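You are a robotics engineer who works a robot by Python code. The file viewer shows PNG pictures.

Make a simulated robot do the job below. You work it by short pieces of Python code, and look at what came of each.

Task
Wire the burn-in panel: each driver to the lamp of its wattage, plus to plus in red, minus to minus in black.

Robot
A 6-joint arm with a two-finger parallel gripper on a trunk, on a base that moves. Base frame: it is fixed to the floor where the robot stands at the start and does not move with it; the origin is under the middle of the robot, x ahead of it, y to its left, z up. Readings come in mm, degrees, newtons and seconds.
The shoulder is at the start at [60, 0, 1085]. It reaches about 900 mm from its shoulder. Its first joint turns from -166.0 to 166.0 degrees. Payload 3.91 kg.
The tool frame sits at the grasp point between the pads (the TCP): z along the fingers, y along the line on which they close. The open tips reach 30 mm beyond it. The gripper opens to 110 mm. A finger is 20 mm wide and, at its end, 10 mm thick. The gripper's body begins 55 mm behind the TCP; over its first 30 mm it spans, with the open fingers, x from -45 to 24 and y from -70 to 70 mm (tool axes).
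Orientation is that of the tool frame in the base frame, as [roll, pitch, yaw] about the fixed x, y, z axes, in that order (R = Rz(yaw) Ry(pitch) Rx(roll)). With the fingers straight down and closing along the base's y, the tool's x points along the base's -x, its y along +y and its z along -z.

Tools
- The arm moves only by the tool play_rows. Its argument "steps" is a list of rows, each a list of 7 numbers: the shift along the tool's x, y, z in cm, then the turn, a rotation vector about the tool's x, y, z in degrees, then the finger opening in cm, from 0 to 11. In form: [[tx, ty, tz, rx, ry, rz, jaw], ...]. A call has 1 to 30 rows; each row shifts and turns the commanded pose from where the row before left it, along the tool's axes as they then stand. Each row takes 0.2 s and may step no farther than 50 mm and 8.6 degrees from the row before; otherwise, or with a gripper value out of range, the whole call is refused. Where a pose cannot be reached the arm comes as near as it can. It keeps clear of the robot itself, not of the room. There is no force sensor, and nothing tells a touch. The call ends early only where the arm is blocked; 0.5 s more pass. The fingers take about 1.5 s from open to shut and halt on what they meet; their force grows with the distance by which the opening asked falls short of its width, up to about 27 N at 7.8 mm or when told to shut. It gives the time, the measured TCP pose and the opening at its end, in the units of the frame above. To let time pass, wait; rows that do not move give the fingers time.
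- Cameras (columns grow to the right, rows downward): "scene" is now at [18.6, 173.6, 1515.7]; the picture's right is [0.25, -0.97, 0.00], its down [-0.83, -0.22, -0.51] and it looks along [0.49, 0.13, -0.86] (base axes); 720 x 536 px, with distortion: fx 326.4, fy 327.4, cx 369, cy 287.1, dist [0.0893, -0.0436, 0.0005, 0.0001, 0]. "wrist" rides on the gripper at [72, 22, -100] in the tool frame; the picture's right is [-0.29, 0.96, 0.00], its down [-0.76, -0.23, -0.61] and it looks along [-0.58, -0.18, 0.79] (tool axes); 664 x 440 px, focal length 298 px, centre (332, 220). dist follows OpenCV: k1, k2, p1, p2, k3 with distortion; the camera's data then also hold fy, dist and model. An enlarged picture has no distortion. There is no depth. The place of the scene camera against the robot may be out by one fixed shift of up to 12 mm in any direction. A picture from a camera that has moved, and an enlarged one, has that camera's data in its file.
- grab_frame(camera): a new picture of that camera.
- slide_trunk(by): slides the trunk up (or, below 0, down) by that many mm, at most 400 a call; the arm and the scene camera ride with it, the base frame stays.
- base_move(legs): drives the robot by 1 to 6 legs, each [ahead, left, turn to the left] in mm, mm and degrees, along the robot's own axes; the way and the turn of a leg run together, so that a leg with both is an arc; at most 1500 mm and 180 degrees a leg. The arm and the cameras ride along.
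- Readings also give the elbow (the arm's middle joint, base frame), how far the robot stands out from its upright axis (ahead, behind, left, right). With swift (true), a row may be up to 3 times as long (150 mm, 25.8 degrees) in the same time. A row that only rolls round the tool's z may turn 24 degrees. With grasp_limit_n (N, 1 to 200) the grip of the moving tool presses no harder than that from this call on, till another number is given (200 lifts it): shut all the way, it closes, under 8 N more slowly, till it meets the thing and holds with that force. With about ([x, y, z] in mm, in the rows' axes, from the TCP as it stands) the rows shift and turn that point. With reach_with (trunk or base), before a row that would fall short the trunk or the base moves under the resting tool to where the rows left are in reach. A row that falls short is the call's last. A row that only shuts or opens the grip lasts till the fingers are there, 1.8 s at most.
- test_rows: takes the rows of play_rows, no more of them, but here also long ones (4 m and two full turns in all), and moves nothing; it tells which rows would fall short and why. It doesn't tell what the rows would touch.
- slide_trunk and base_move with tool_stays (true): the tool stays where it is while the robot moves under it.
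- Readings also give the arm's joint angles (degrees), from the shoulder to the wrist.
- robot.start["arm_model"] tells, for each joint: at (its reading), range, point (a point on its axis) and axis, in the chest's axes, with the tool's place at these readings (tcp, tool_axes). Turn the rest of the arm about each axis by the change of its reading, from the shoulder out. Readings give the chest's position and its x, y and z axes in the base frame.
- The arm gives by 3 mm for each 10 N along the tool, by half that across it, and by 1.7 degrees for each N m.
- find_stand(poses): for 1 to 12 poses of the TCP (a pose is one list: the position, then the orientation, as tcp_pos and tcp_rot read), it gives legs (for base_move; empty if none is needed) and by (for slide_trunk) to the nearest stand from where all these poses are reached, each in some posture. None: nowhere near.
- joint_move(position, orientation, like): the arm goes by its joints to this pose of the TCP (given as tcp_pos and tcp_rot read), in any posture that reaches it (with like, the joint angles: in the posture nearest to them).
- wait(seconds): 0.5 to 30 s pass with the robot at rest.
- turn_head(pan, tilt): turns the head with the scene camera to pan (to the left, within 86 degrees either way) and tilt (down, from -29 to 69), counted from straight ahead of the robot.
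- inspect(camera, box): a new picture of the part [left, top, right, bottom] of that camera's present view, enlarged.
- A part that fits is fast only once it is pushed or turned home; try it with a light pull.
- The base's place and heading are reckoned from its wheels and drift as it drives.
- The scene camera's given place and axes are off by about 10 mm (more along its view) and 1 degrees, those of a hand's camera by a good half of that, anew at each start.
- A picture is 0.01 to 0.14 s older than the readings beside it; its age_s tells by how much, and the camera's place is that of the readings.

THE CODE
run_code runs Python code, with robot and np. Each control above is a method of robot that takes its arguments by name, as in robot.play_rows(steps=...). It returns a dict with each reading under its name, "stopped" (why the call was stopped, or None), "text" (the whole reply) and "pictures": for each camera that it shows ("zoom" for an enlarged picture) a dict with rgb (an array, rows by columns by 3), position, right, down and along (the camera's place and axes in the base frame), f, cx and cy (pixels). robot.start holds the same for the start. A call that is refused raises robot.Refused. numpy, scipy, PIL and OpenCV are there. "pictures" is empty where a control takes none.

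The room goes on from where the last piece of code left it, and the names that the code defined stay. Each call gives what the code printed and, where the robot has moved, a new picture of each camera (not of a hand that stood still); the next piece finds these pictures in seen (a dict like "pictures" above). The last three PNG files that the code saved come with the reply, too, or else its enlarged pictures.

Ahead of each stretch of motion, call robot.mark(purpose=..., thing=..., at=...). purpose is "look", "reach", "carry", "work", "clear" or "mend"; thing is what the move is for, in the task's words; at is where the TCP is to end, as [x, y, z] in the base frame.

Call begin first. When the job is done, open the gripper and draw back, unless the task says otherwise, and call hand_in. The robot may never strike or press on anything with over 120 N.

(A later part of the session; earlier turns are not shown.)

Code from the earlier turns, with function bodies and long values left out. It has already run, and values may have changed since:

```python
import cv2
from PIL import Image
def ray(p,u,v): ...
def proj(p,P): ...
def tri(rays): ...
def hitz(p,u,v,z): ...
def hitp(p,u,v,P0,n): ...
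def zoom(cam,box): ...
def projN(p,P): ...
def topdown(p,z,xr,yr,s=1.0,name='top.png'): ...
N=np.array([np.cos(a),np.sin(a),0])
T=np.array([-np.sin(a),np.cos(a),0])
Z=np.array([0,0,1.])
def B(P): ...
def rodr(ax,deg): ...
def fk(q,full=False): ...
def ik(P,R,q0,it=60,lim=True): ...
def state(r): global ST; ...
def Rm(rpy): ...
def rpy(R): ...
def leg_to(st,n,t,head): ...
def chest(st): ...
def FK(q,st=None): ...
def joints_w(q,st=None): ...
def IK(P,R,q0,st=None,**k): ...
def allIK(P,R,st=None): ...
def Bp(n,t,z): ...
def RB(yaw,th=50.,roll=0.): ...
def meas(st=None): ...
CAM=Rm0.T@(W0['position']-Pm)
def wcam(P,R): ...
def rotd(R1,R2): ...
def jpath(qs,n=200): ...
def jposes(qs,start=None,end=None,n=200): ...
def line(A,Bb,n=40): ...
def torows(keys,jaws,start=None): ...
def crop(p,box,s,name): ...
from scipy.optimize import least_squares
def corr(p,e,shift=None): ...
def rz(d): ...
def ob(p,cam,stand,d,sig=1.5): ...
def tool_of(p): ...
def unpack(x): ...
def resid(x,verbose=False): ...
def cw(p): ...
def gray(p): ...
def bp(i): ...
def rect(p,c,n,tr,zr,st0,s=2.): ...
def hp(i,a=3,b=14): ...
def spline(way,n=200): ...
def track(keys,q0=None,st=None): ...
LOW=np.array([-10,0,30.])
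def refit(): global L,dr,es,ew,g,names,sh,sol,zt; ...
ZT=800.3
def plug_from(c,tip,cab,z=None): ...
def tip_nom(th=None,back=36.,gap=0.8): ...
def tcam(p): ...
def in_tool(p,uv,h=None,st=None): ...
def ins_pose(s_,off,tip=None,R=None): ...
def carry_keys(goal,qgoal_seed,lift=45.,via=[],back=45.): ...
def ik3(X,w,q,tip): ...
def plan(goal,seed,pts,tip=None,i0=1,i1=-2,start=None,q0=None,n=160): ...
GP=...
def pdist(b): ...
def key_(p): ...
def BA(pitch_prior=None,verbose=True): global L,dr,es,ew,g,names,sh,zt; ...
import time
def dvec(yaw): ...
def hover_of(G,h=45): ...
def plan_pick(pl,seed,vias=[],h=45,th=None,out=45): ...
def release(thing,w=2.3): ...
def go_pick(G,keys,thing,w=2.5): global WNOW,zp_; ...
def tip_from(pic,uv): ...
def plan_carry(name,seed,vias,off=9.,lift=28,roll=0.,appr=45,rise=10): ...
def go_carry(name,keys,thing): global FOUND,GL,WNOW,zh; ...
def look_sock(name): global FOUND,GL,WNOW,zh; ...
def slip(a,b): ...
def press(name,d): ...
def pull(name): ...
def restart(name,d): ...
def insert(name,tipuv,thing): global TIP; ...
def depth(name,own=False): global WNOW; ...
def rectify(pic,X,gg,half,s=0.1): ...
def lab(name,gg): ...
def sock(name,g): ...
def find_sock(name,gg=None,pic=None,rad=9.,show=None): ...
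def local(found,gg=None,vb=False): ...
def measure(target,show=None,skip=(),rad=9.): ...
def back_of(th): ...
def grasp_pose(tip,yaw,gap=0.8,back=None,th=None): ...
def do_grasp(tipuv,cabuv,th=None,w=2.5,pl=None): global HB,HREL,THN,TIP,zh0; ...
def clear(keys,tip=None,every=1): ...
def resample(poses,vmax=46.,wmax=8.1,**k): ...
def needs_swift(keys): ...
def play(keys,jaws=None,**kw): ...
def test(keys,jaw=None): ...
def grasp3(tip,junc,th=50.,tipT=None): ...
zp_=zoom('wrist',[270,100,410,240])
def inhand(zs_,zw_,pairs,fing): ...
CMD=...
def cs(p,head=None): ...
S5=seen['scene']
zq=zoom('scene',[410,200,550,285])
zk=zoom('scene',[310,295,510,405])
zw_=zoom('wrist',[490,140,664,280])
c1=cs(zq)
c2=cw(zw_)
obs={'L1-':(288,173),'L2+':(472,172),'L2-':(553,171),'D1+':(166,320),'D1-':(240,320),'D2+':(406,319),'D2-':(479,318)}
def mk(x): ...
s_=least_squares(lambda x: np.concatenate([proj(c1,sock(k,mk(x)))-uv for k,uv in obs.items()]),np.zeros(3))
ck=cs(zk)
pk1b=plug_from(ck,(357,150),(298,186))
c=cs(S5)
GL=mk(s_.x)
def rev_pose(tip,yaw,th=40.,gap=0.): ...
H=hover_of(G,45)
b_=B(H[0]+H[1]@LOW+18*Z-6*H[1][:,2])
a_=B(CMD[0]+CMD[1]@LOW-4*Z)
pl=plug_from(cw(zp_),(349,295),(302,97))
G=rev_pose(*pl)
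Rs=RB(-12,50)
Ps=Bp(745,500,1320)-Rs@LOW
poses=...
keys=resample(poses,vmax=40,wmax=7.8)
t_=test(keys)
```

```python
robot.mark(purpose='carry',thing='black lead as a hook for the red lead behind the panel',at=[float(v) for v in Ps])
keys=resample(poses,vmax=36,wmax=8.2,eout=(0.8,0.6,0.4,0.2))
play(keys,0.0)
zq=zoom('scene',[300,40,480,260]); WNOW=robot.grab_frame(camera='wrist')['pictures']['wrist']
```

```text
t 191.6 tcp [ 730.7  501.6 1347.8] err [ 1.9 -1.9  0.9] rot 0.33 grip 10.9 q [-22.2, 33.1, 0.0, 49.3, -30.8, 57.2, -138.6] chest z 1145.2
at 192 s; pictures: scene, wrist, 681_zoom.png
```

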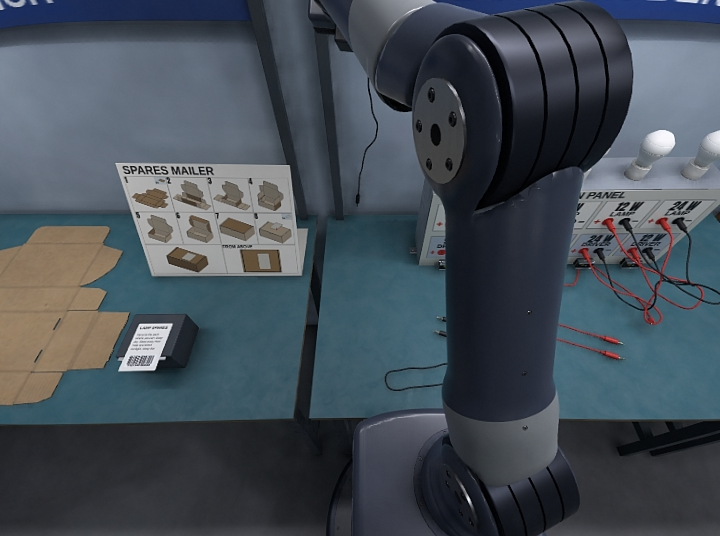

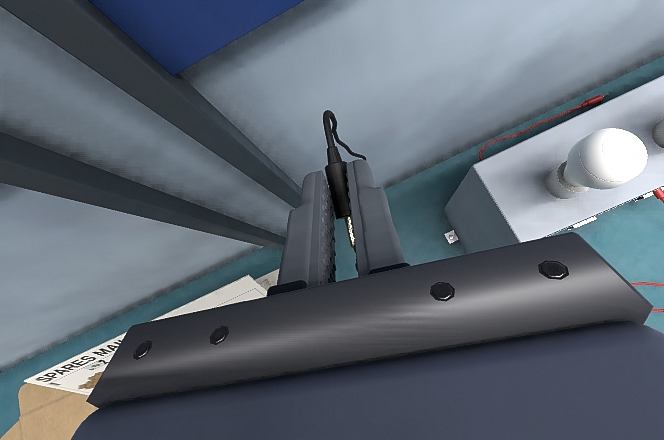

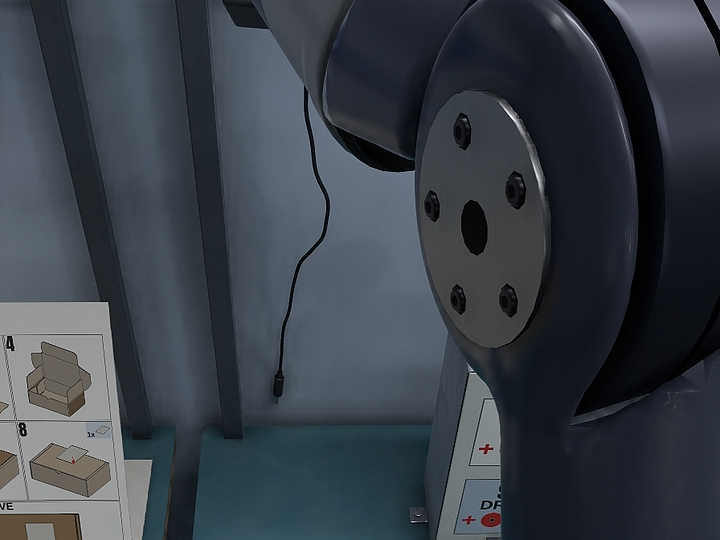

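```python
zq2=zoom('scene',[320,70,420,220]); zw_=zoom('wrist',[290,90,410,210]); zr5=zoom('wrist',[450,70,630,190])
o,d=ray(cs(zq),276,403)
for n_ in (780,800,820,840,860,880): X=o+d*(n_-o@N)/(d@N); print(B(X),proj(cw(WNOW),X))
print(B(WNOW['position']))
```

```text
[780.  522.9 938. ] [361.3 243. ]
[800.  523.7 920.1] [357.6 234.7]
[820.  524.5 902.1] [354.2 227. ]
[840.  525.3 884.2] [351.  219.9]
[860.  526.  866.3] [348.  213.3]
[880.  526.8 848.4] [345.3 207.1]
[ 696.3  488.4 1465.6]
at 192 s; pictures: 684_zoom.png, 685_zoom.png, 686_zoom.png
```

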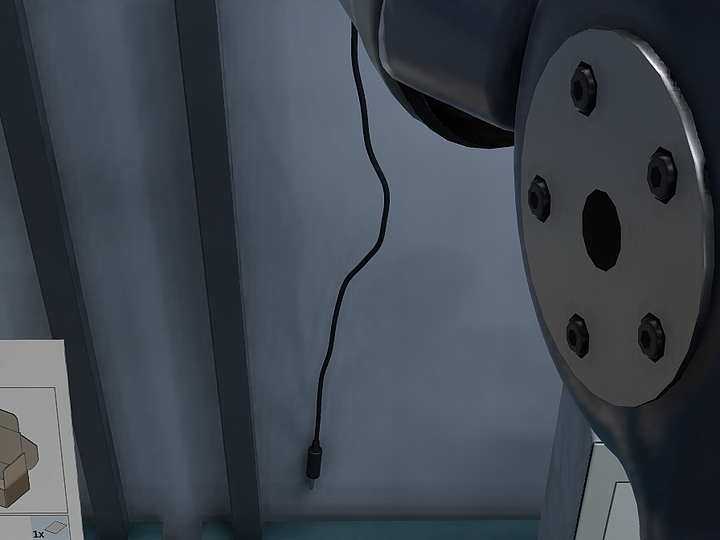

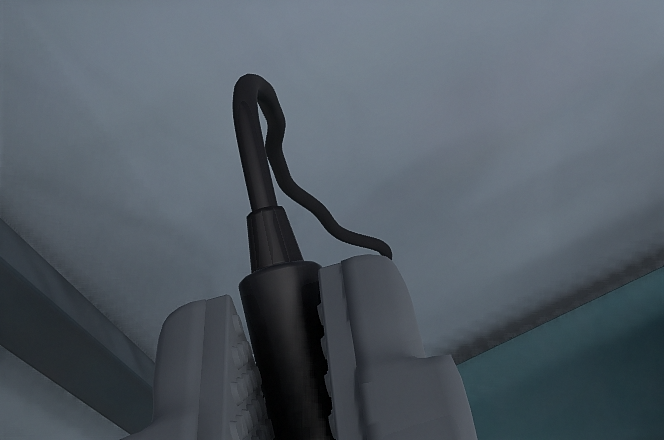

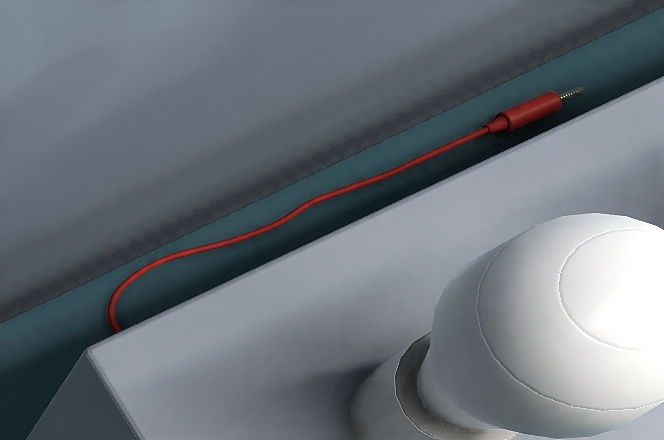

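```python
c1=cs(zq2); c2=cw(zw_)
sc=np.array([(354,25),(357,80),(366,125),(372,155),(386,190),(384,235),(372,256),(350,277),(338,300),(330,350),(321,385),(317,440)],float)
wr=np.array([(250,76),(268,95),(277,125),(273,150),(285,182),(315,205),(335,232),(360,240),(385,248),(391,258)],float)
from scipy.interpolate import interp1d
f1=interp1d(np.arange(len(sc)),sc,axis=0)
for w_ in wr:
    best=[]
    for u in np.linspace(0,len(sc)-1,200):
        X,e=tri([ray(c1,*f1(u)),ray(c2,*w_)]); best.append((e[0],u,X))
    b=[x for i,x in enumerate(best) if (i==0 or x[0]<best[i-1][0]) and (i==199 or x[0]<best[i+1][0]) and x[0]<3]
    print(w_,[(round(x[0],1),round(x[1],1),B(x[2]).round().tolist()) for x in b])
c=cw(zr5)
for nm,uv,z in [('apex',(112,312),802),('rear bend',(150,266),802),('strand',(300,208),802),('tip',(584,88),806),('edge',(0,322),800),('edge',(660,10),800),('top corner',(87,350),1067)]: print(nm,B(hitz(c,*uv,z)))
zq3=zoom('scene',[338,180,378,215])
```

```text
[250.  76.] [(0.1, np.float64(1.7), [907.0, 482.0, 1157.0]), (0.1, np.float64(6.1), [1033.0, 474.0, 968.0])]
[268.  95.] [(2.6, np.float64(0.0), [847.0, 486.0, 1236.0]), (0.0, np.float64(2.3), [908.0, 478.0, 1141.0]), (0.0, np.float64(5.9), [1003.0, 471.0, 991.0])]
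[277. 125.] [(0.0, np.float64(1.8), [882.0, 481.0, 1165.0]), (0.1, np.float64(6.1), [979.0, 474.0, 1003.0])]
[273. 150.] [(0.0, np.float64(0.7), [844.0, 487.0, 1217.0]), (0.0, np.float64(6.5), [968.0, 481.0, 1003.0])]
[285. 182.] [(0.1, np.float64(0.0), [817.0, 489.0, 1249.0]), (0.2, np.float64(6.5), [942.0, 483.0, 1019.0])]
[315. 205.] [(0.0, np.float64(1.7), [839.0, 482.0, 1190.0]), (0.0, np.float64(6.1), [912.0, 477.0, 1044.0])]
[335. 232.] [(0.0, np.float64(2.1), [832.0, 481.0, 1183.0]), (0.1, np.float64(6.0), [888.0, 475.0, 1062.0])]
[360. 240.] [(0.0, np.float64(3.4), [839.0, 473.0, 1154.0]), (0.1, np.float64(5.2), [870.0, 469.0, 1086.0])]
[385. 248.] [(0.6, np.float64(4.0), [840.0, 467.0, 1138.0])]
[391. 258.] [(0.7, np.float64(4.0), [835.0, 467.0, 1141.0])]
apex [867.5 212.6 802. ]
rear bend [883.1 180.1 802. ]
strand [875.6  91.7 802. ]
tip [866.3 -67.4 806. ]
edge [892.7 270.5 800. ]
edge [ 890.2 -130.2  800. ]
top corner [ 791.3  338.2 1067. ]
at 192 s; pictures: 687_zoom.png
```

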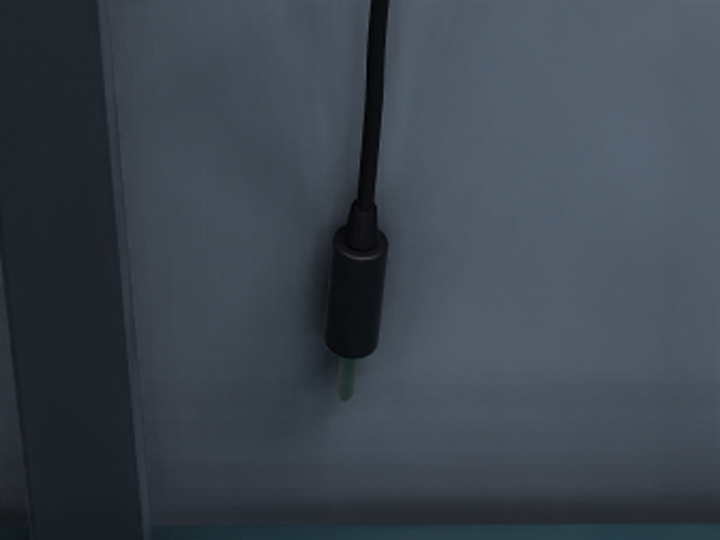

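```python
def width_px(p,a,b,n=9):
    # mean silhouette width across a dark body whose axis runs from a to b
    from scipy.ndimage import map_coordinates
    a=np.array(a,float);b=np.array(b,float); d=(b-a)/np.linalg.norm(b-a); q=np.array([-d[1],d[0]]); s=np.arange(-60,60.01,0.25); ws=[]
    for u in np.linspace(0,1,n):
        pts=(a+(b-a)*u)[None]+s[:,None]*q; v=map_coordinates(p['rgb'][...,2].astype(float),[pts[:,1],pts[:,0]],order=1); gr=np.gradient(np.convolve(v,np.ones(9)/9,'same'))
        L_=(s<-12)&(s>-50); R_=(s>12)&(s<50); ws.append(s[R_][np.argmax(gr[R_])]-s[L_][np.argmin(gr[L_])])
    return np.median(ws)
w1=width_px(zq3,(359,270),(353,330)); c=cs(zq3); o,d=ray(c,356,300)
for dia in (12.0,12.2):
    depth_=dia*zq3['f']/w1; X=o+d*depth_/(d@c['along']); print(w1,zq3['f'],dia,B(X))
zq4=zoom('scene',[425,315,465,350]); print(zq4['f'])
o,d=ray(cs(zq3),345,401)
for n_ in (820,840,860,880): print(B(o+d*(n_-o@N)/(d@N)))
```

```text
53.25 4864.3 12.0 [920.4 524.1 839.8]
53.25 4864.3 12.2 [934.7 524.5 827.4]
4864.3
[820.  523.6 900.3]
[840.  524.4 882.3]
[860.  525.1 864.3]
[880.  525.9 846.4]
at 192 s; pictures: 688_zoom.png
```

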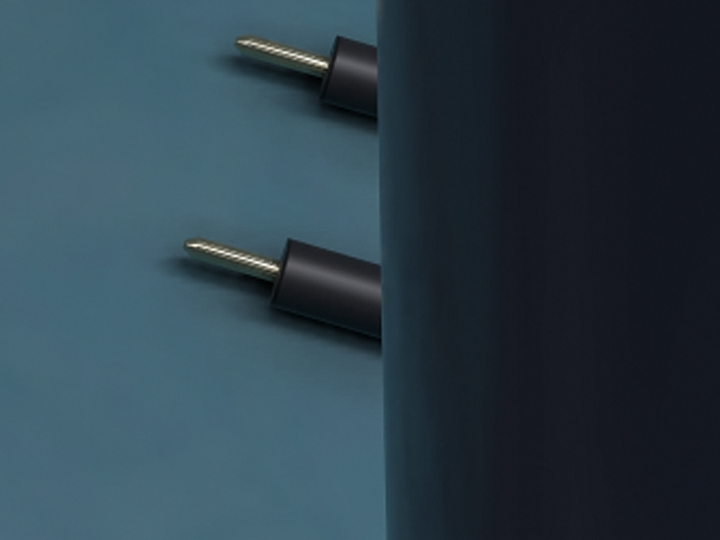

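```python
for yw,th,rl in [(-35,40,0),(-35,40,20),(-35,40,-20),(-45,40,-20),(-45,35,-20),(-45,30,0),(-55,40,-25),(-55,30,-20)]:
    R=RB(yw,th,rl); off=rz(yw+12)@(130*N+25*T)
    out=[]
    for tp in (450,110):
        X=Bp(850,tp,825); Pl=np.r_[(X-off)[:2],1325]; P=Pl-R@LOW; q,e=IK(P,R,ST['joint angles']); c=cw(wcam(P,R))
        out.append((B(Pl).round(),q[3:].round(),round(e),proj(c,X).round(),B(c['position']).round()))
    print(yw,th,rl); [print('   ',*o) for o in out]
```

```text
-35 40 0
    [ 721.  478. 1325.] [  32.  -33.   85. -125.] 0 [340. 173.] [ 695.  475. 1483.]
    [ 721.  138. 1325.] [  43.  -15.   66. -157.] 0 [340. 173.] [ 695.  135. 1483.]
-35 40 20
    [ 721.  478. 1325.] [  51.  -25.   62. -114.] 0 [419. 150.] [ 664.  432. 1467.]
    [ 721.  138. 1325.] [  50.    7.   56. -160.] 0 [419. 150.] [ 664.   92. 1467.]
-35 40 -20
    [ 721.  478. 1325.] [   5.  -46.  106. -144.] 0 [262. 190.] [ 726.  520. 1479.]
    [ 721.  138. 1325.] [  37.  -33.   75. -159.] 0 [262. 190.] [ 726.  180. 1479.]
-45 40 -20
    [ 727.  500. 1325.] [   2.  -54.  115. -153.] 189 [262. 190.] [ 740.  541. 1479.]
    [ 727.  160. 1325.] [  26.  -39.   86. -151.] 0 [262. 190.] [ 740.  201. 1479.]
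-45 35 -20
    [ 727.  500. 1325.] [   2.  -51.  115. -156.] 228 [256. 172.] [ 750.  531. 1480.]
    [ 727.  160. 1325.] [  13.  -36.   96. -156.] 0 [256. 172.] [ 750.  191. 1480.]
-45 30 0
    [ 727.  500. 1325.] [   2.  -31.  114. -128.] 92 [329. 133.] [ 721.  482. 1484.]
    [ 727.  160. 1325.] [  21.  -16.   89. -149.] 0 [329. 133.] [ 721.  142. 1484.]
-55 40 -25
    [ 738.  520. 1325.] [   2.  -65.  115. -170.] 356 [242. 193.] [ 768.  566. 1475.]
    [ 738.  180. 1325.] [   2.  -48.  108. -157.] 70 [242. 193.] [ 768.  226. 1475.]
-55 30 -20
    [ 738.  520. 1325.] [   2.  -51.  115. -159.] 356 [249. 153.] [ 774.  536. 1480.]
    [ 738.  180. 1325.] [   2.  -42.  115. -163.] 186 [249. 153.] [ 774.  196. 1480.]
at 192 s; pictures: none, as the robot has not moved
```

```python
Rf=RB(-35,40,20); Pf=Bp(712,470,1335)-Rf@LOW
keys=resample(line(CMD,(Pf,Rf)),vmax=14,wmax=4.5); print(len(keys),track(keys)[0][-1],test(keys))
play(keys,0.0)
WNOW=robot.grab_frame(camera='wrist')['pictures']['wrist']; zq2=zoom('scene',[330,130,440,240]); zw_=zoom('wrist',[340,90,500,220])
```

```text
10 [ -19.2   27.9    0.    51.9  -24.4   63.1 -114.5] every row is in reach
t 194.3 tcp [ 697.1  468.4 1363.7] err [ 0.4 -0.   1.1] rot 0.09 grip 10.9 q [-19.1, 28.1, 0.0, 51.4, -24.4, 63.4, -114.7] chest z 1145.2
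at 195 s; pictures: scene, wrist, 692_zoom.png, 693_zoom.png
```

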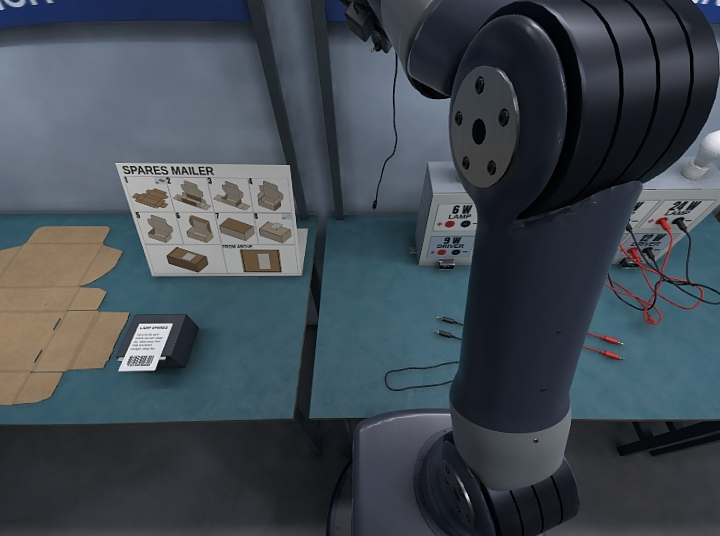

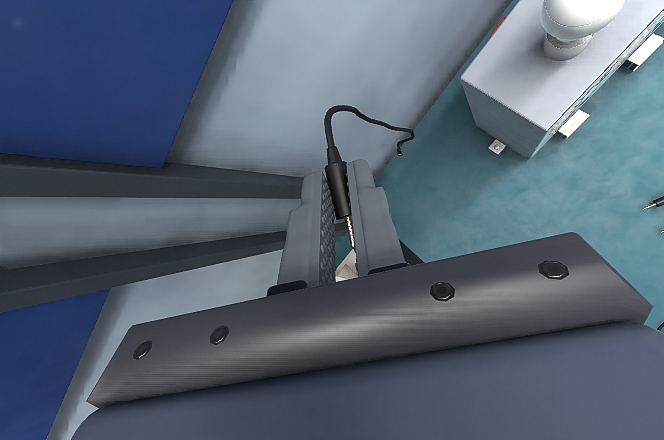

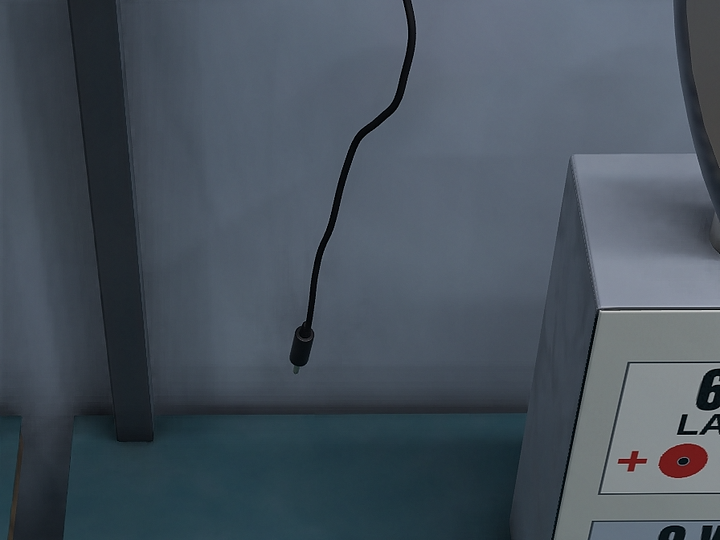

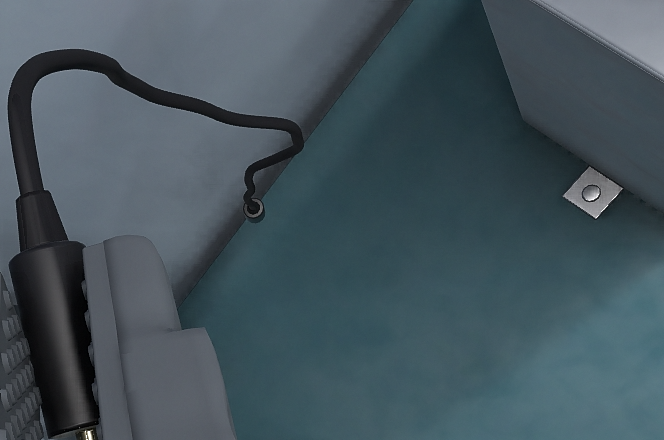

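```python
c1=cs(zq2); c2=cw(zw_)
for nm,a_,b_ in [('rear',(304,334),(254,208)),('tip',(295,374),(256,216)),('kink',(397,103),(298,138)),('bend2',(358,138),(294,150)),('wave',(323,245),(250,173))]:
    X,e=tri([ray(c1,*a_),ray(c2,*b_)]); print(nm,B(X),np.round(e,1))
print(B(meas()[0]+meas()[1]@LOW))
```

```text
rear [857.6 468.5 896.5] [3.8 3.8]
tip [867.6 474.1 855.2] [3.4 3.4]
kink [ 789.6  425.7 1099.6] [4.4 4.4]
bend2 [ 797.6  436.8 1074.2] [11.2 11.2]
wave [844.8 454.8 972. ] [7.6 7.6]
[ 712.4  470.  1336.1]
at 195 s; pictures: none, as the robot has not moved
```

```python
zq2=zoom('scene',[330,130,440,240]); zw_=zoom('wrist',[340,90,500,220]); zq3=zoom('scene',[330,130,440,240])
```

```text
at 198 s; pictures: 695_zoom.png, 696_zoom.png, 697_zoom.png
```

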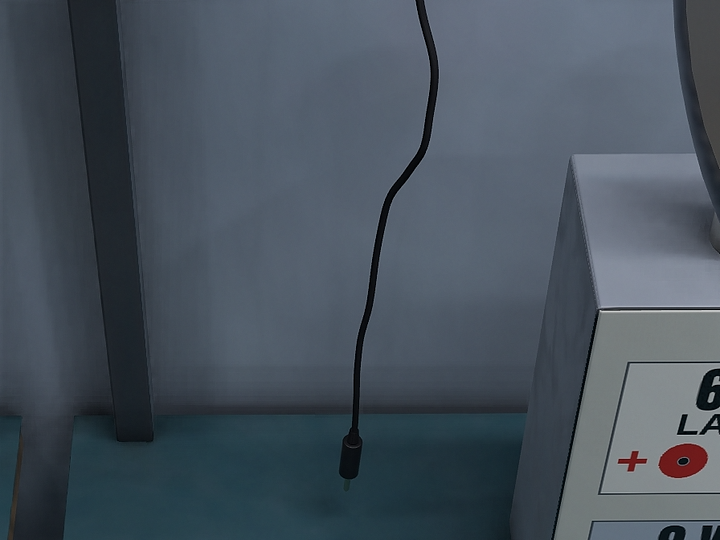

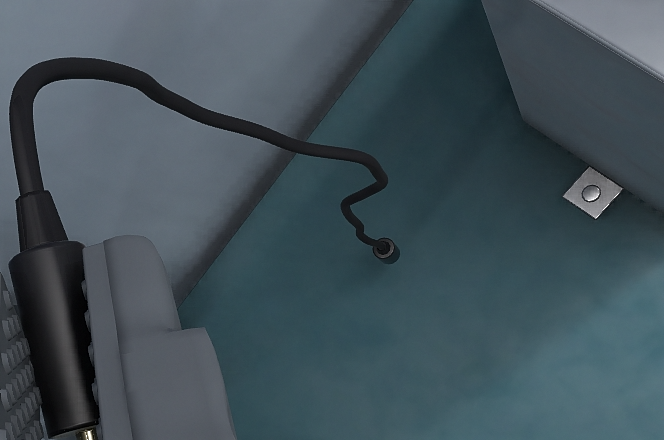

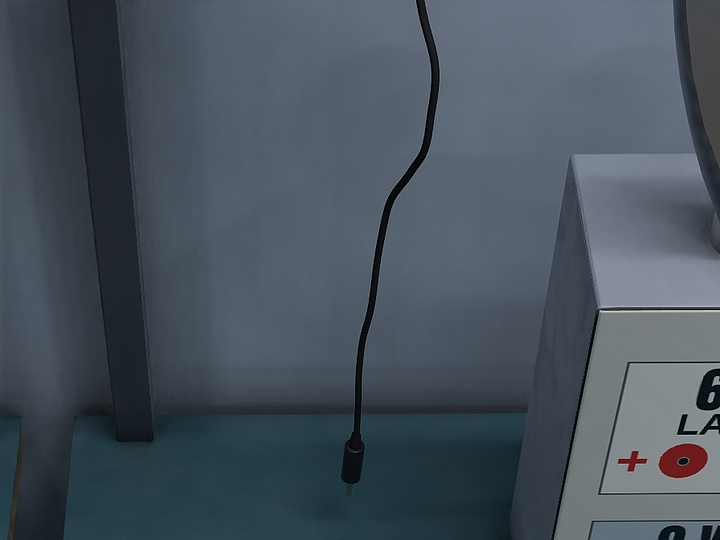

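```python
state(robot.wait(seconds=12))
ims=[]
for i in range(6):
    p=zoom('wrist',[370,110,460,200]); ims.append(cv2.resize(p['rgb'][:,112:552],(300,300))); time.sleep(0.2)
Image.fromarray(np.vstack([np.hstack(ims[:3]),np.hstack(ims[3:])])).save('a.png')
```

```text
at 212 s; pictures: scene, wrist, a.png
```

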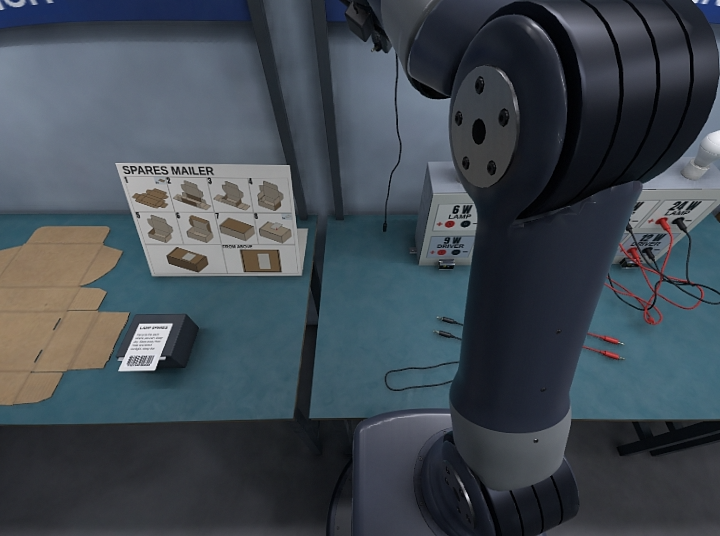

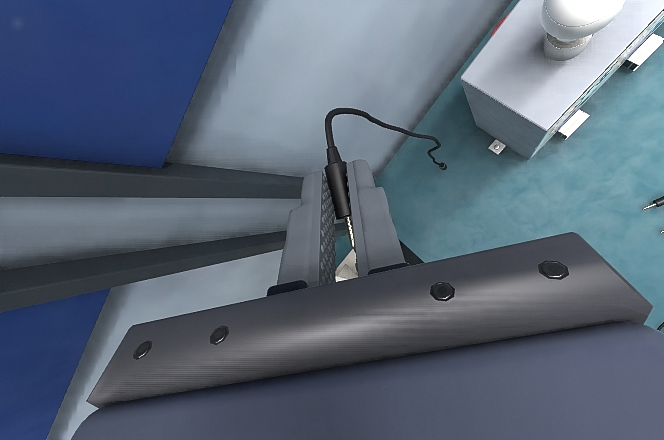

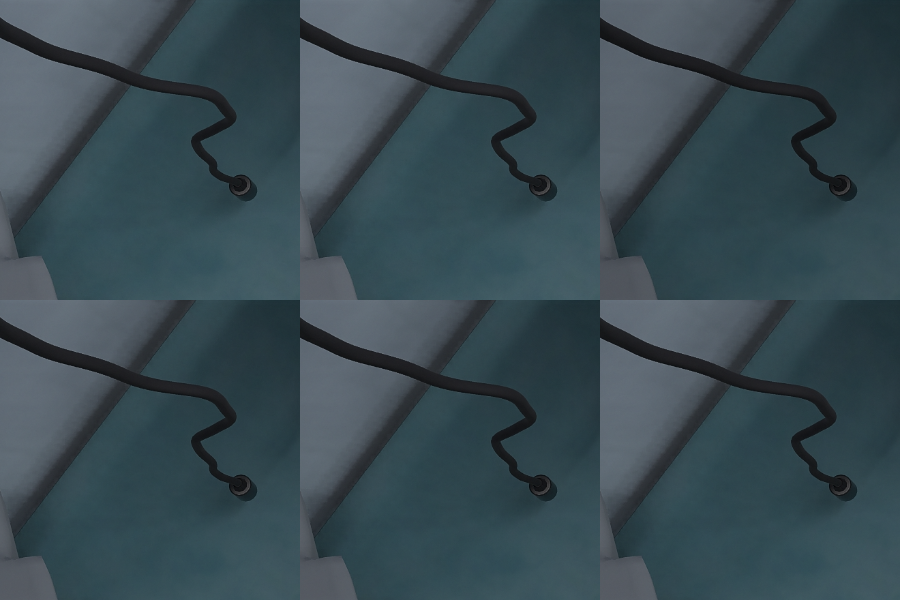

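```python
zq2=zoom('scene',[330,130,440,240]); zw_=zoom('wrist',[340,90,500,220])
```

```text
at 212 s; pictures: 706_zoom.png, 707_zoom.png
```

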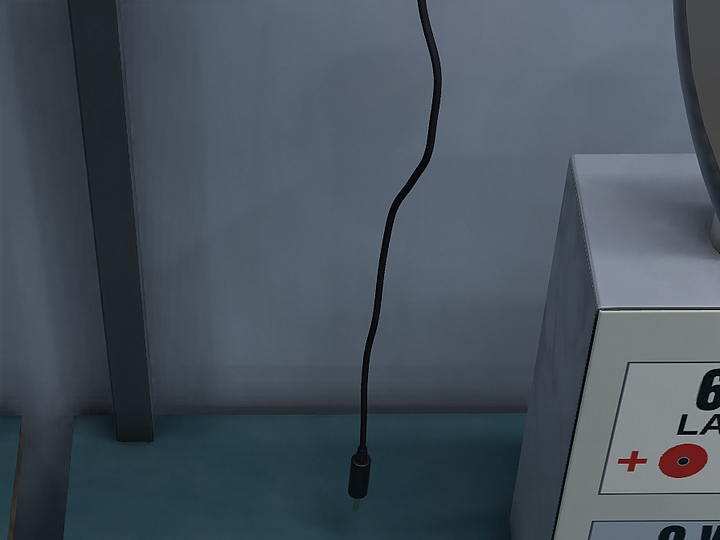

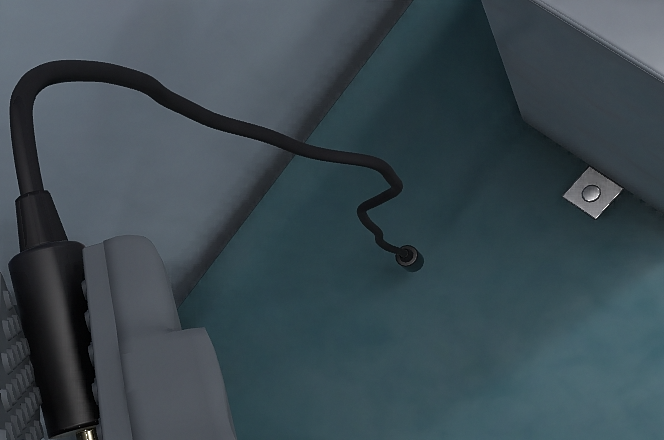

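```python
c1=cs(zq2); c2=cw(zw_); LW=meas()[0]+meas()[1]@LOW
for nm,a_,b_ in [('rear',(360,460),(406,255)),('tip',(356,510),(417,266)),('kink',(429,160),(398,186)),('bend2',(394,210),(362,211))]:
    X,e=tri([ray(c1,*a_),ray(c2,*b_)]); print(nm,B(X),np.round(e,1),'rel',B(X-LW))
for pt in [(775,470,1335),(775,300,1335),(775,130,1335),(775,130,1300),(775,200,1220),(780,430,1200)]:
    q,e=IK(Bp(*pt)-Rf@LOW,Rf,ST['joint angles']); print(pt,q,round(e,1),B(Bp(*pt)-Rf@LOW+Rf@CAM))
```

```text
rear [776.9 437.9 869.2] [1.8 1.8] rel [  64.4  -32.1 -466.8]
tip [775.8 439.4 827.1] [1.2 1.2] rel [  63.3  -30.6 -508.9]
kink [ 749.5  415.5 1096.1] [1. 1.] rel [  36.9  -54.5 -239.9]
bend2 [ 764.1  429.6 1056.9] [0.8 0.8] rel [  51.6  -40.3 -279.1]
(775, 470, 1335) [ -17.    39.6    0.    34.   -21.9   68.  -119.4] 0.0 [ 716.5  422.  1469.6]
(775, 300, 1335) [   1.3   34.7    0.    41.9   -9.2   60.3 -137.5] 0.0 [ 716.5  252.  1469.6]
(775, 130, 1335) [  19.4   41.2    0.    31.4    5.1   63.6 -157.4] 0.0 [ 716.5   82.  1469.6]
(775, 130, 1300) [  19.4   40.     0.    39.4    5.4   56.9 -158.1] 0.0 [ 716.5   82.  1434.6]
(775, 200, 1220) [  12.2   37.1    0.    57.7   -0.7   41.2 -149.5] 0.0 [ 716.5  152.  1354.6]
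(780, 430, 1200) [ -12.8   38.9    0.    58.4  -25.3   44.6 -112.8] 0.0 [ 721.5  382.  1334.6]
at 212 s; pictures: none, as the robot has not moved
```

```python
def shaped(ts,t0,boxes):
    dt=0.01; v=np.ones(1)
    for b in boxes: v=np.convolve(v,np.ones(int(round(b/dt))))
    c=np.r_[0,np.cumsum(v)]/v.sum(); return np.interp(ts-t0,np.arange(len(c))*dt,c)
L0_=B(CMD[0]+CMD[1]@LOW); goalL=np.array([793.,138.,1335.])
ts=np.arange(1,27)*0.2
un=shaped(ts,0,[1.3,1.3]); ut=shaped(ts,1.25,[1.3,2.6])
keys=[(Bp(L0_[0]+(goalL[0]-L0_[0])*a,L0_[1]+(goalL[1]-L0_[1])*b,1335)-Rf@LOW,Rf) for a,b in zip(un,ut)]
qs,e=track(keys); print(qs[:,3].min(),qs[-1],e.max()); t_=test(keys); print(t_)
if t_.startswith('every'):
    robot.mark(purpose='carry',thing='hook plug into the loop of the red lead behind the panel',at=[float(v) for v in keys[-1][0]])
    play(keys,0.0); state(robot.wait(seconds=3))
    ims=[zoom('wrist',[350,90,490,200]) for i in range(1)]; zw_=ims[0]
```

```text
25.35936738279046 [  18.    44.8    0.    25.4    3.9   66.  -155.8] 0.04754968097461427
every row is in reach
t 218.0 tcp [ 779.   137.  1364.1] err [1.3 0.6 1.5] rot 0.20 grip 10.9 q [17.9, 45.2, 0.0, 24.4, 3.7, 66.5, -155.5] chest z 1144.1
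at 221 s; pictures: scene, wrist, 711_zoom.png
```

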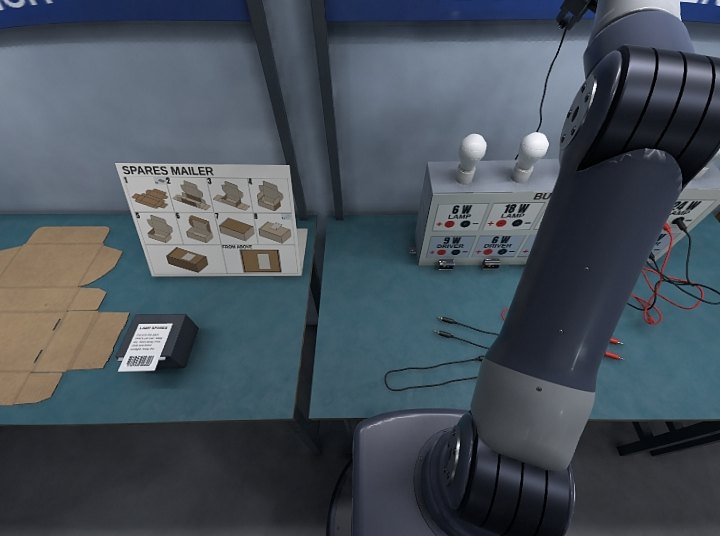

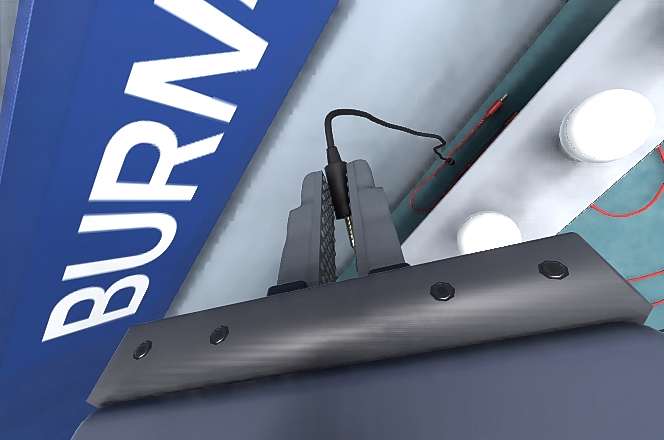

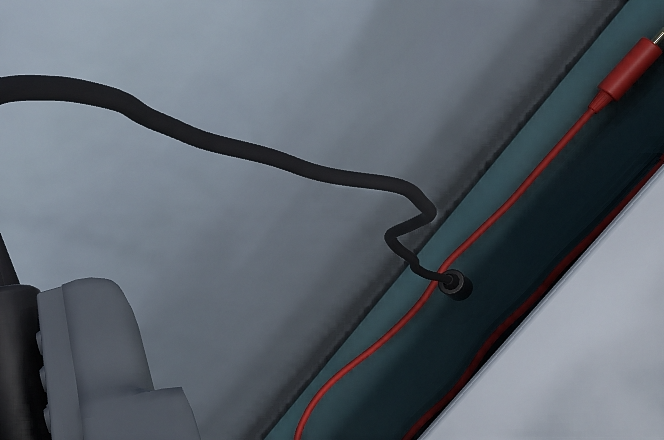

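```python
ims=[]
for i in range(4):
    p=zoom('wrist',[400,120,510,220]); ims.append(p); time.sleep(0.25)
Image.fromarray(np.vstack([np.hstack([cv2.resize(p['rgb'],(498,330)) for p in ims[j:j+2]]) for j in (0,2)])).save('a.png')
c=cw(zw_); print('rear',B(hitz(c,452,283,869)),'front',B(hitz(c,460,289,845)))
for uv in [(400,325),(450,260),(500,210),(415,430),(490,345),(550,280),(600,105)]: print(uv,B(hitz(c,*uv,802)))
zw2=zoom('wrist',[380,150,490,240]); Image.fromarray(zw2['rgb']).save('b.png')
```

```text
rear [852.3  91.2 869. ] front [851.9  91.1 845. ]
(400, 325) [871.7 123.4 802. ]
(450, 260) [873.7  82.5 802. ]
(500, 210) [870.6  49.1 802. ]
(415, 430) [828.8 161.1 802. ]
(490, 345) [828.9 104.2 802. ]
(550, 280) [828.   62.3 802. ]
(600, 105) [866.3 -15.4 802. ]
at 222 s; pictures: a.png, b.png
```

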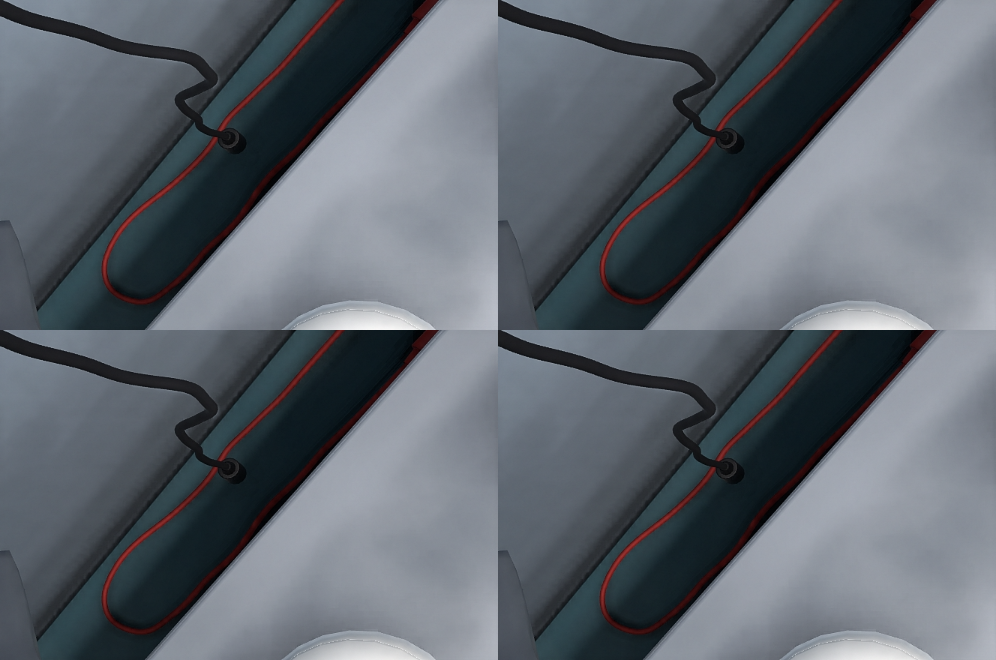

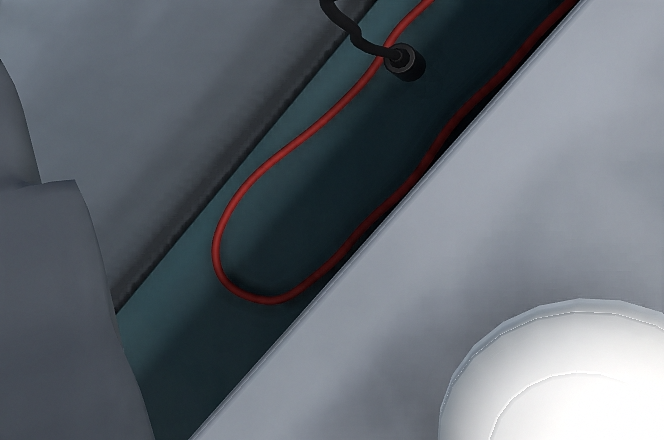

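```python
def lowway(pts): return [tuple(CMD)]+[(Bp(*p[:3])-(p[3] if len(p)>3 else CMD[1])@LOW,(p[3] if len(p)>3 else CMD[1])) for p in pts]
way=lowway([(796,148,1304),(803,235,1262),(808,330,1195)])
keys=resample(spline(way),vmax=20,ein=(0.3,0.5,0.7,0.85)); qs,e=track(keys); print(len(keys),qs[-1],e.max())
robot.mark(purpose='work',thing='hook plug laid into the loop of the red lead',at=[float(v) for v in keys[-1][0]])
play(keys,0.0)
WNOW=robot.grab_frame(camera='wrist')['pictures']['wrist']; u=proj(cw(WNOW),Bp(852,150,806)); print(u)
zw_=zoom('wrist',[u[0]-90,max(0,u[1]-70),u[0]+90,max(0,u[1]-70)+150])
```

```text
16 [  -1.9   41.6    0.    54.5  -15.4   41.9 -128.2] 0.01628233703223287
t 225.8 tcp [ 794.   328.7 1222.9] err [1.3 0.2 0.3] rot 0.36 grip 10.9 q [-1.8, 41.7, 0.0, 54.2, -15.0, 42.0, -128.8] chest z 1144.1
[513.5  88.1]
at 226 s; pictures: scene, wrist, 720_zoom.png
```

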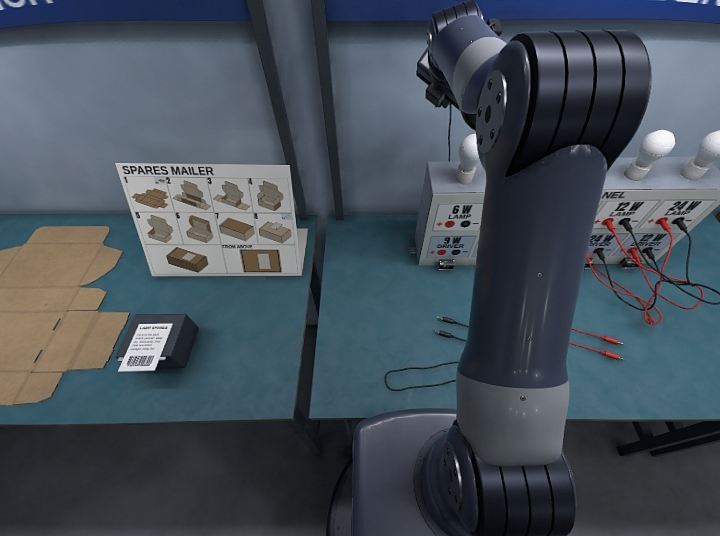

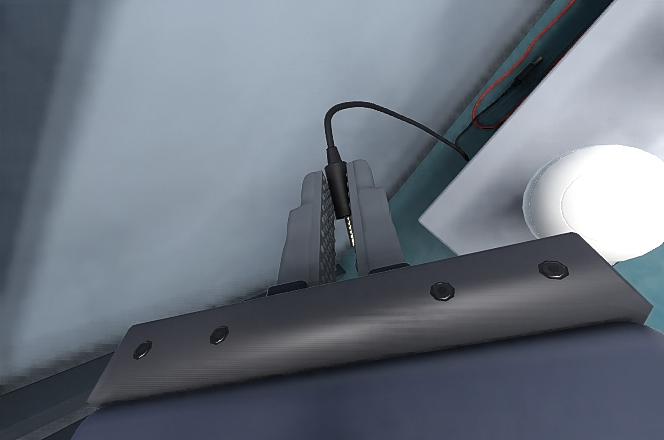

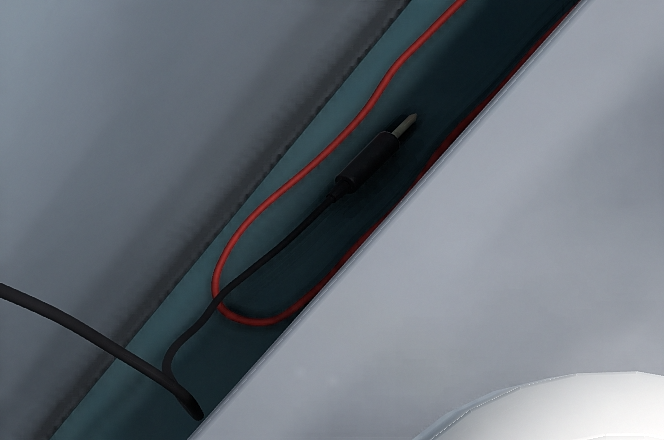

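```python
way=lowway([(810,430,1090,RB(-22,42,12)),(808,515,965,RB(-8,42,4)),(800,572,855,RB(2,42,0)),(785,582,815,RB(3,42,0))])
keys=resample(spline(way),vmax=26,ein=(0.3,0.6,0.85)); clear(keys,LOW,3); t_=test(keys); print(len(keys),t_)
print('max t of hand',max(B(p+R@v)[1] for p,R in keys for v in GP))
if t_.startswith('every'):
    robot.mark(purpose='work',thing='hook lead laid flat along the strip',at=[float(v) for v in keys[-1][0]])
    play(keys,0.0); zq=zoom('scene',[320,190,450,280])
```

```text
tip [ 808.  336. 1190.] tilt 44 hand: over bench 381, from panel 11 | arm axis: panel 137 plugs 560 [ -16.   41. -128.]
tip [ 810.  381. 1146.] tilt 44 hand: over bench 338, from panel 9 | arm axis: panel 108 plugs 555 [ -20.   37. -127.]
tip [ 810.  431. 1088.] tilt 43 hand: over bench 283, from panel 22 | arm axis: panel 109 plugs 551 [ -27.   32. -125.]
tip [ 809.  477. 1026.] tilt 43 hand: over bench 222, from panel 66 | arm axis: panel 145 plugs 549 [ -32.   28. -123.]
tip [808. 517. 961.] tilt 42 hand: over bench 159, from panel 106 | arm axis: panel 180 plugs 552 [ -38.   24. -123.]
tip [804. 555. 895.] tilt 42 hand: over bench 94, from panel 144 | arm axis: panel 207 plugs 560 [ -45.   20. -119.]
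tip [792. 579. 830.] tilt 42 hand: over bench 30, from panel 165 | arm axis: panel 225 plugs 564 [ -56.   16. -110.]
tip [785. 582. 815.] tilt 42 hand: over bench 15, from panel 168 | arm axis: panel 229 plugs 564 [ -61.   16. -104.]
21 every row is in reach
max t of hand 650.2497709036511
t 230.5 tcp [772.6 580.8 843.4] err [ 0.3 -0.6 -0.6] rot 0.14 grip 10.9 q [-23.6, 78.7, 0.0, 53.4, -61.2, 15.7, -104.1] chest z 1145.1
at 230 s; pictures: scene, wrist, 724_zoom.png
```

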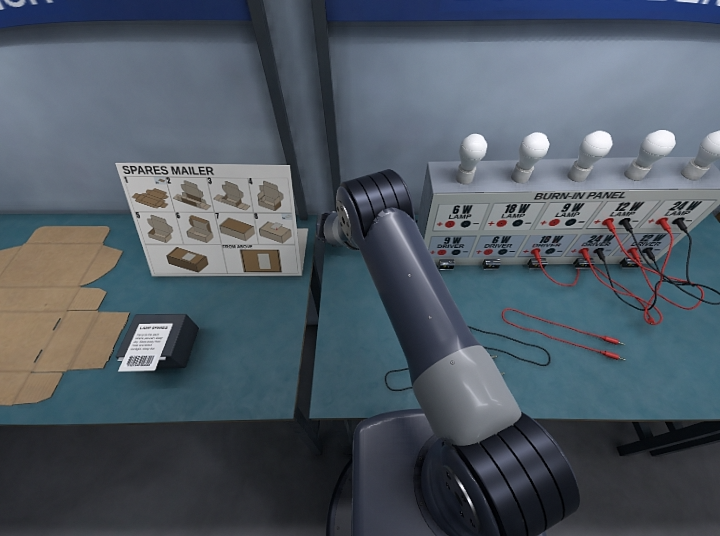

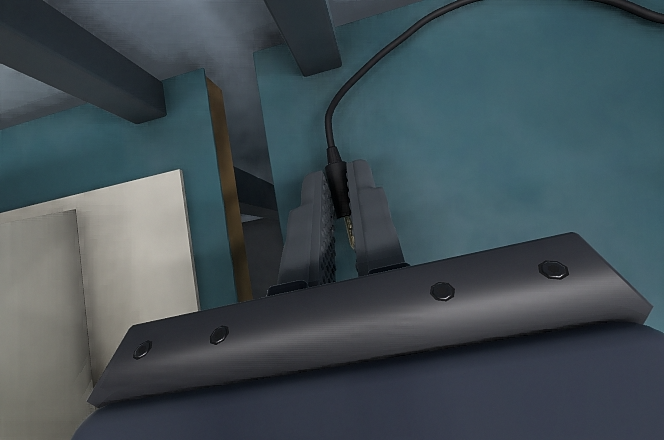

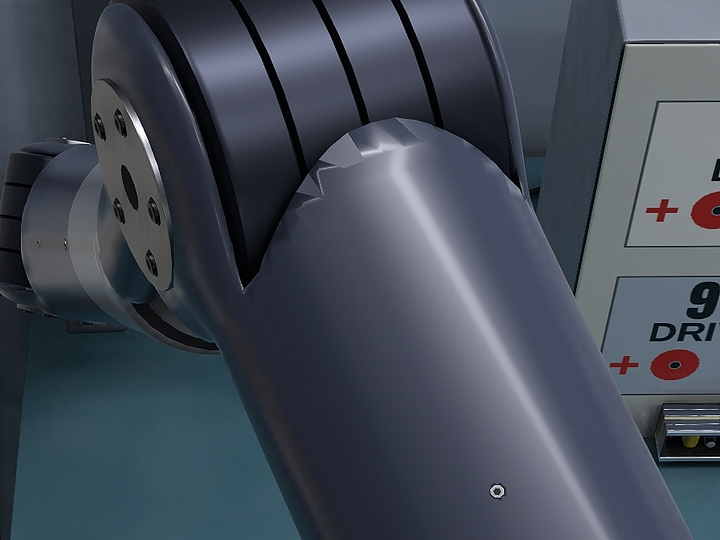

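```python
way=lowway([(600,586,811,RB(0,42,0)),(430,597,811,RB(-20,42,0)),(272,612,811,RB(-25,42,0))])
keys=resample(spline(way),vmax=19,ein=(0.5,0.8)); clear(keys,LOW,4); t_=test(keys); print(len(keys),t_)
if t_.startswith('every'):
    robot.mark(purpose='work',thing='red lead dragged out from behind the panel',at=[float(v) for v in keys[-1][0]])
    play(keys,0.0); zq=zoom('scene',[340,190,470,290])
```

```text
tip [776. 582. 815.] tilt 42 hand: over bench 14, from panel 168 | arm axis: panel 233 plugs 564 [-67.  15. -98.]
tip [705. 583. 813.] tilt 42 hand: over bench 12, from panel 171 | arm axis: panel 247 plugs 566 [-101.   17.  -59.]
tip [631. 585. 811.] tilt 42 hand: over bench 11, from panel 189 | arm axis: panel 279 plugs 577 [-117.   24.  -36.]
tip [557. 588. 811.] tilt 42 hand: over bench 11, from panel 237 | arm axis: panel 331 plugs 605 [-114.   31.  -26.]
tip [483. 593. 811.] tilt 42 hand: over bench 11, from panel 287 | arm axis: panel 394 plugs 646 [-99.  38. -21.]
tip [409. 599. 811.] tilt 42 hand: over bench 11, from panel 346 | arm axis: panel 458 plugs 691 [-85.  42. -16.]
tip [335. 606. 811.] tilt 42 hand: over bench 11, from panel 409 | arm axis: panel 522 plugs 735 [-74.  44. -12.]
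tip [276. 612. 811.] tilt 42 hand: over bench 11, from panel 463 | arm axis: panel 575 plugs 773 [-63.  45. -11.]
tip [272. 612. 811.] tilt 42 hand: over bench 11, from panel 466 | arm axis: panel 578 plugs 776 [-63.  45. -11.]
30 every row is in reach
t 237.5 tcp [260.6 615.3 839.6] err [ 0.  -2.  -0.4] rot 0.39 grip 10.9 q [-84.1, 64.3, 0.0, 107.5, -63.1, 45.2, -11.1] chest z 1145.1
at 237 s; pictures: scene, wrist, 728_zoom.png
```

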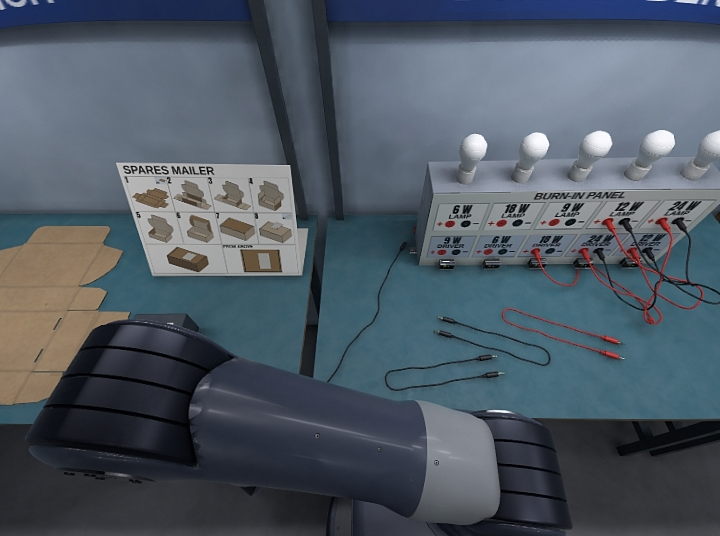

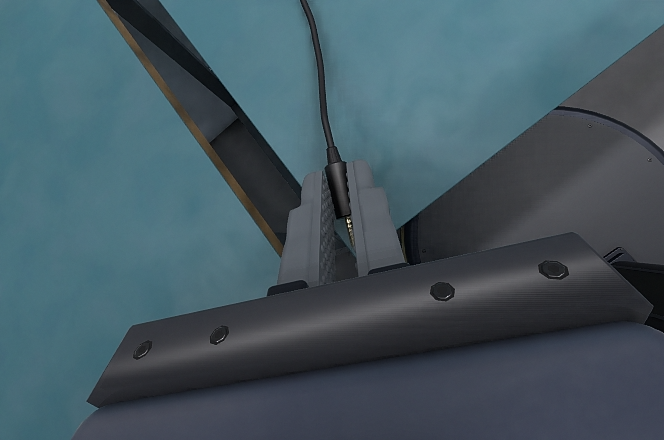

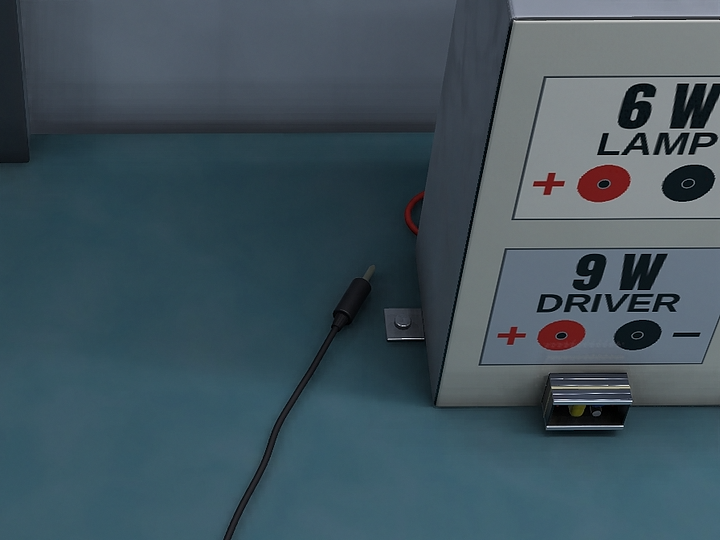

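```python
c=cs(zq)
for uv in [(423,196),(413,202),(407,215),(411,228),(417,234)]: print(uv,B(hitz(c,*uv,802)))
pkh=plug_from(c,(373,266),(336,328))
def pclear(P,R):
    b=np.array([B(x) for x in P+GP@R.T]); return pdist(b).round()
for pt,yw,th in [((826,338),-55,55),((826,338),-60,55),((822,341),-50,55),((822,341),-55,50),((822,341),-60,50)]:
    R=RB(yw,th); P=Bp(*pt,ZT)-R@LOW; print(pt,yw,th,pclear(P,R).min(),B(P-205*R[:,2]),allIK(P,R))
G=grasp_pose(*pkh); print(pclear(*G),allIK(*G))
```

```text
(423, 196) [832.7 331.7 802. ]
(413, 202) [827.7 338.3 802. ]
(407, 215) [817.  342.8 802. ]
(411, 228) [806.3 341.3 802. ]
(417, 234) [801.4 338.2 802. ]
plug tip [772.5 367.  805.8] yaw -27.6 len 53.4
(826, 338) -55 55 0.0 [718.9 491.  943.3] [array([-13.5,  94.4,   0. ,  27.6, -66.7,  56. , -72. ]), array([-13.5,  94.4,   0. ,  27.6, 113.3, -56. , 108. ])]
(826, 338) -60 55 6.0 [732.6 499.7 943.3] [array([-13.9,  98.1,   0. ,  19.2, -62.6,  62.4, -74.7]), array([-13.9,  98.1,   0. ,  19.2, 117.4, -62.4, 105.3])]
(822, 341) -50 55 0.0 [701.9 484.1 943.3] [array([-13.2,  91.1,   0. ,  35.6, -71.8,  50.3, -68.5]), array([-13.2,  91.1,   0. ,  35.5, 108.2, -50.3, 111.5])]
(822, 341) -55 50 0.0 [722.4 483.2 959. ] [array([-12.7,  92.4,   0. ,  29.1, -60.7,  54.3, -76.3]), array([-12.7,  92.4,   0. ,  29.1, 119.3, -54.3, 103.7])]
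(822, 341) -60 50 3.0 [735.2 491.3 959. ] [array([-13.2,  95.6,   0. ,  21.7, -57.3,  60.6, -77.7]), array([-13.2,  95.6,   0. ,  21.7, 122.7, -60.6, 102.3])]
[125. 139.   3.  33. 117.  83. 122.  61.  67.  13.  19.  51.  26.  52.  25. 176. 125. 135. 175.] [array([ -14. ,   76.3,    0. ,   71.5, -105.7,   31.8,  -41.9]), array([-14. ,  76.3,   0. ,  71.5,  74.3, -31.8, 138.1])]
at 237 s; pictures: none, as the robot has not moved
```

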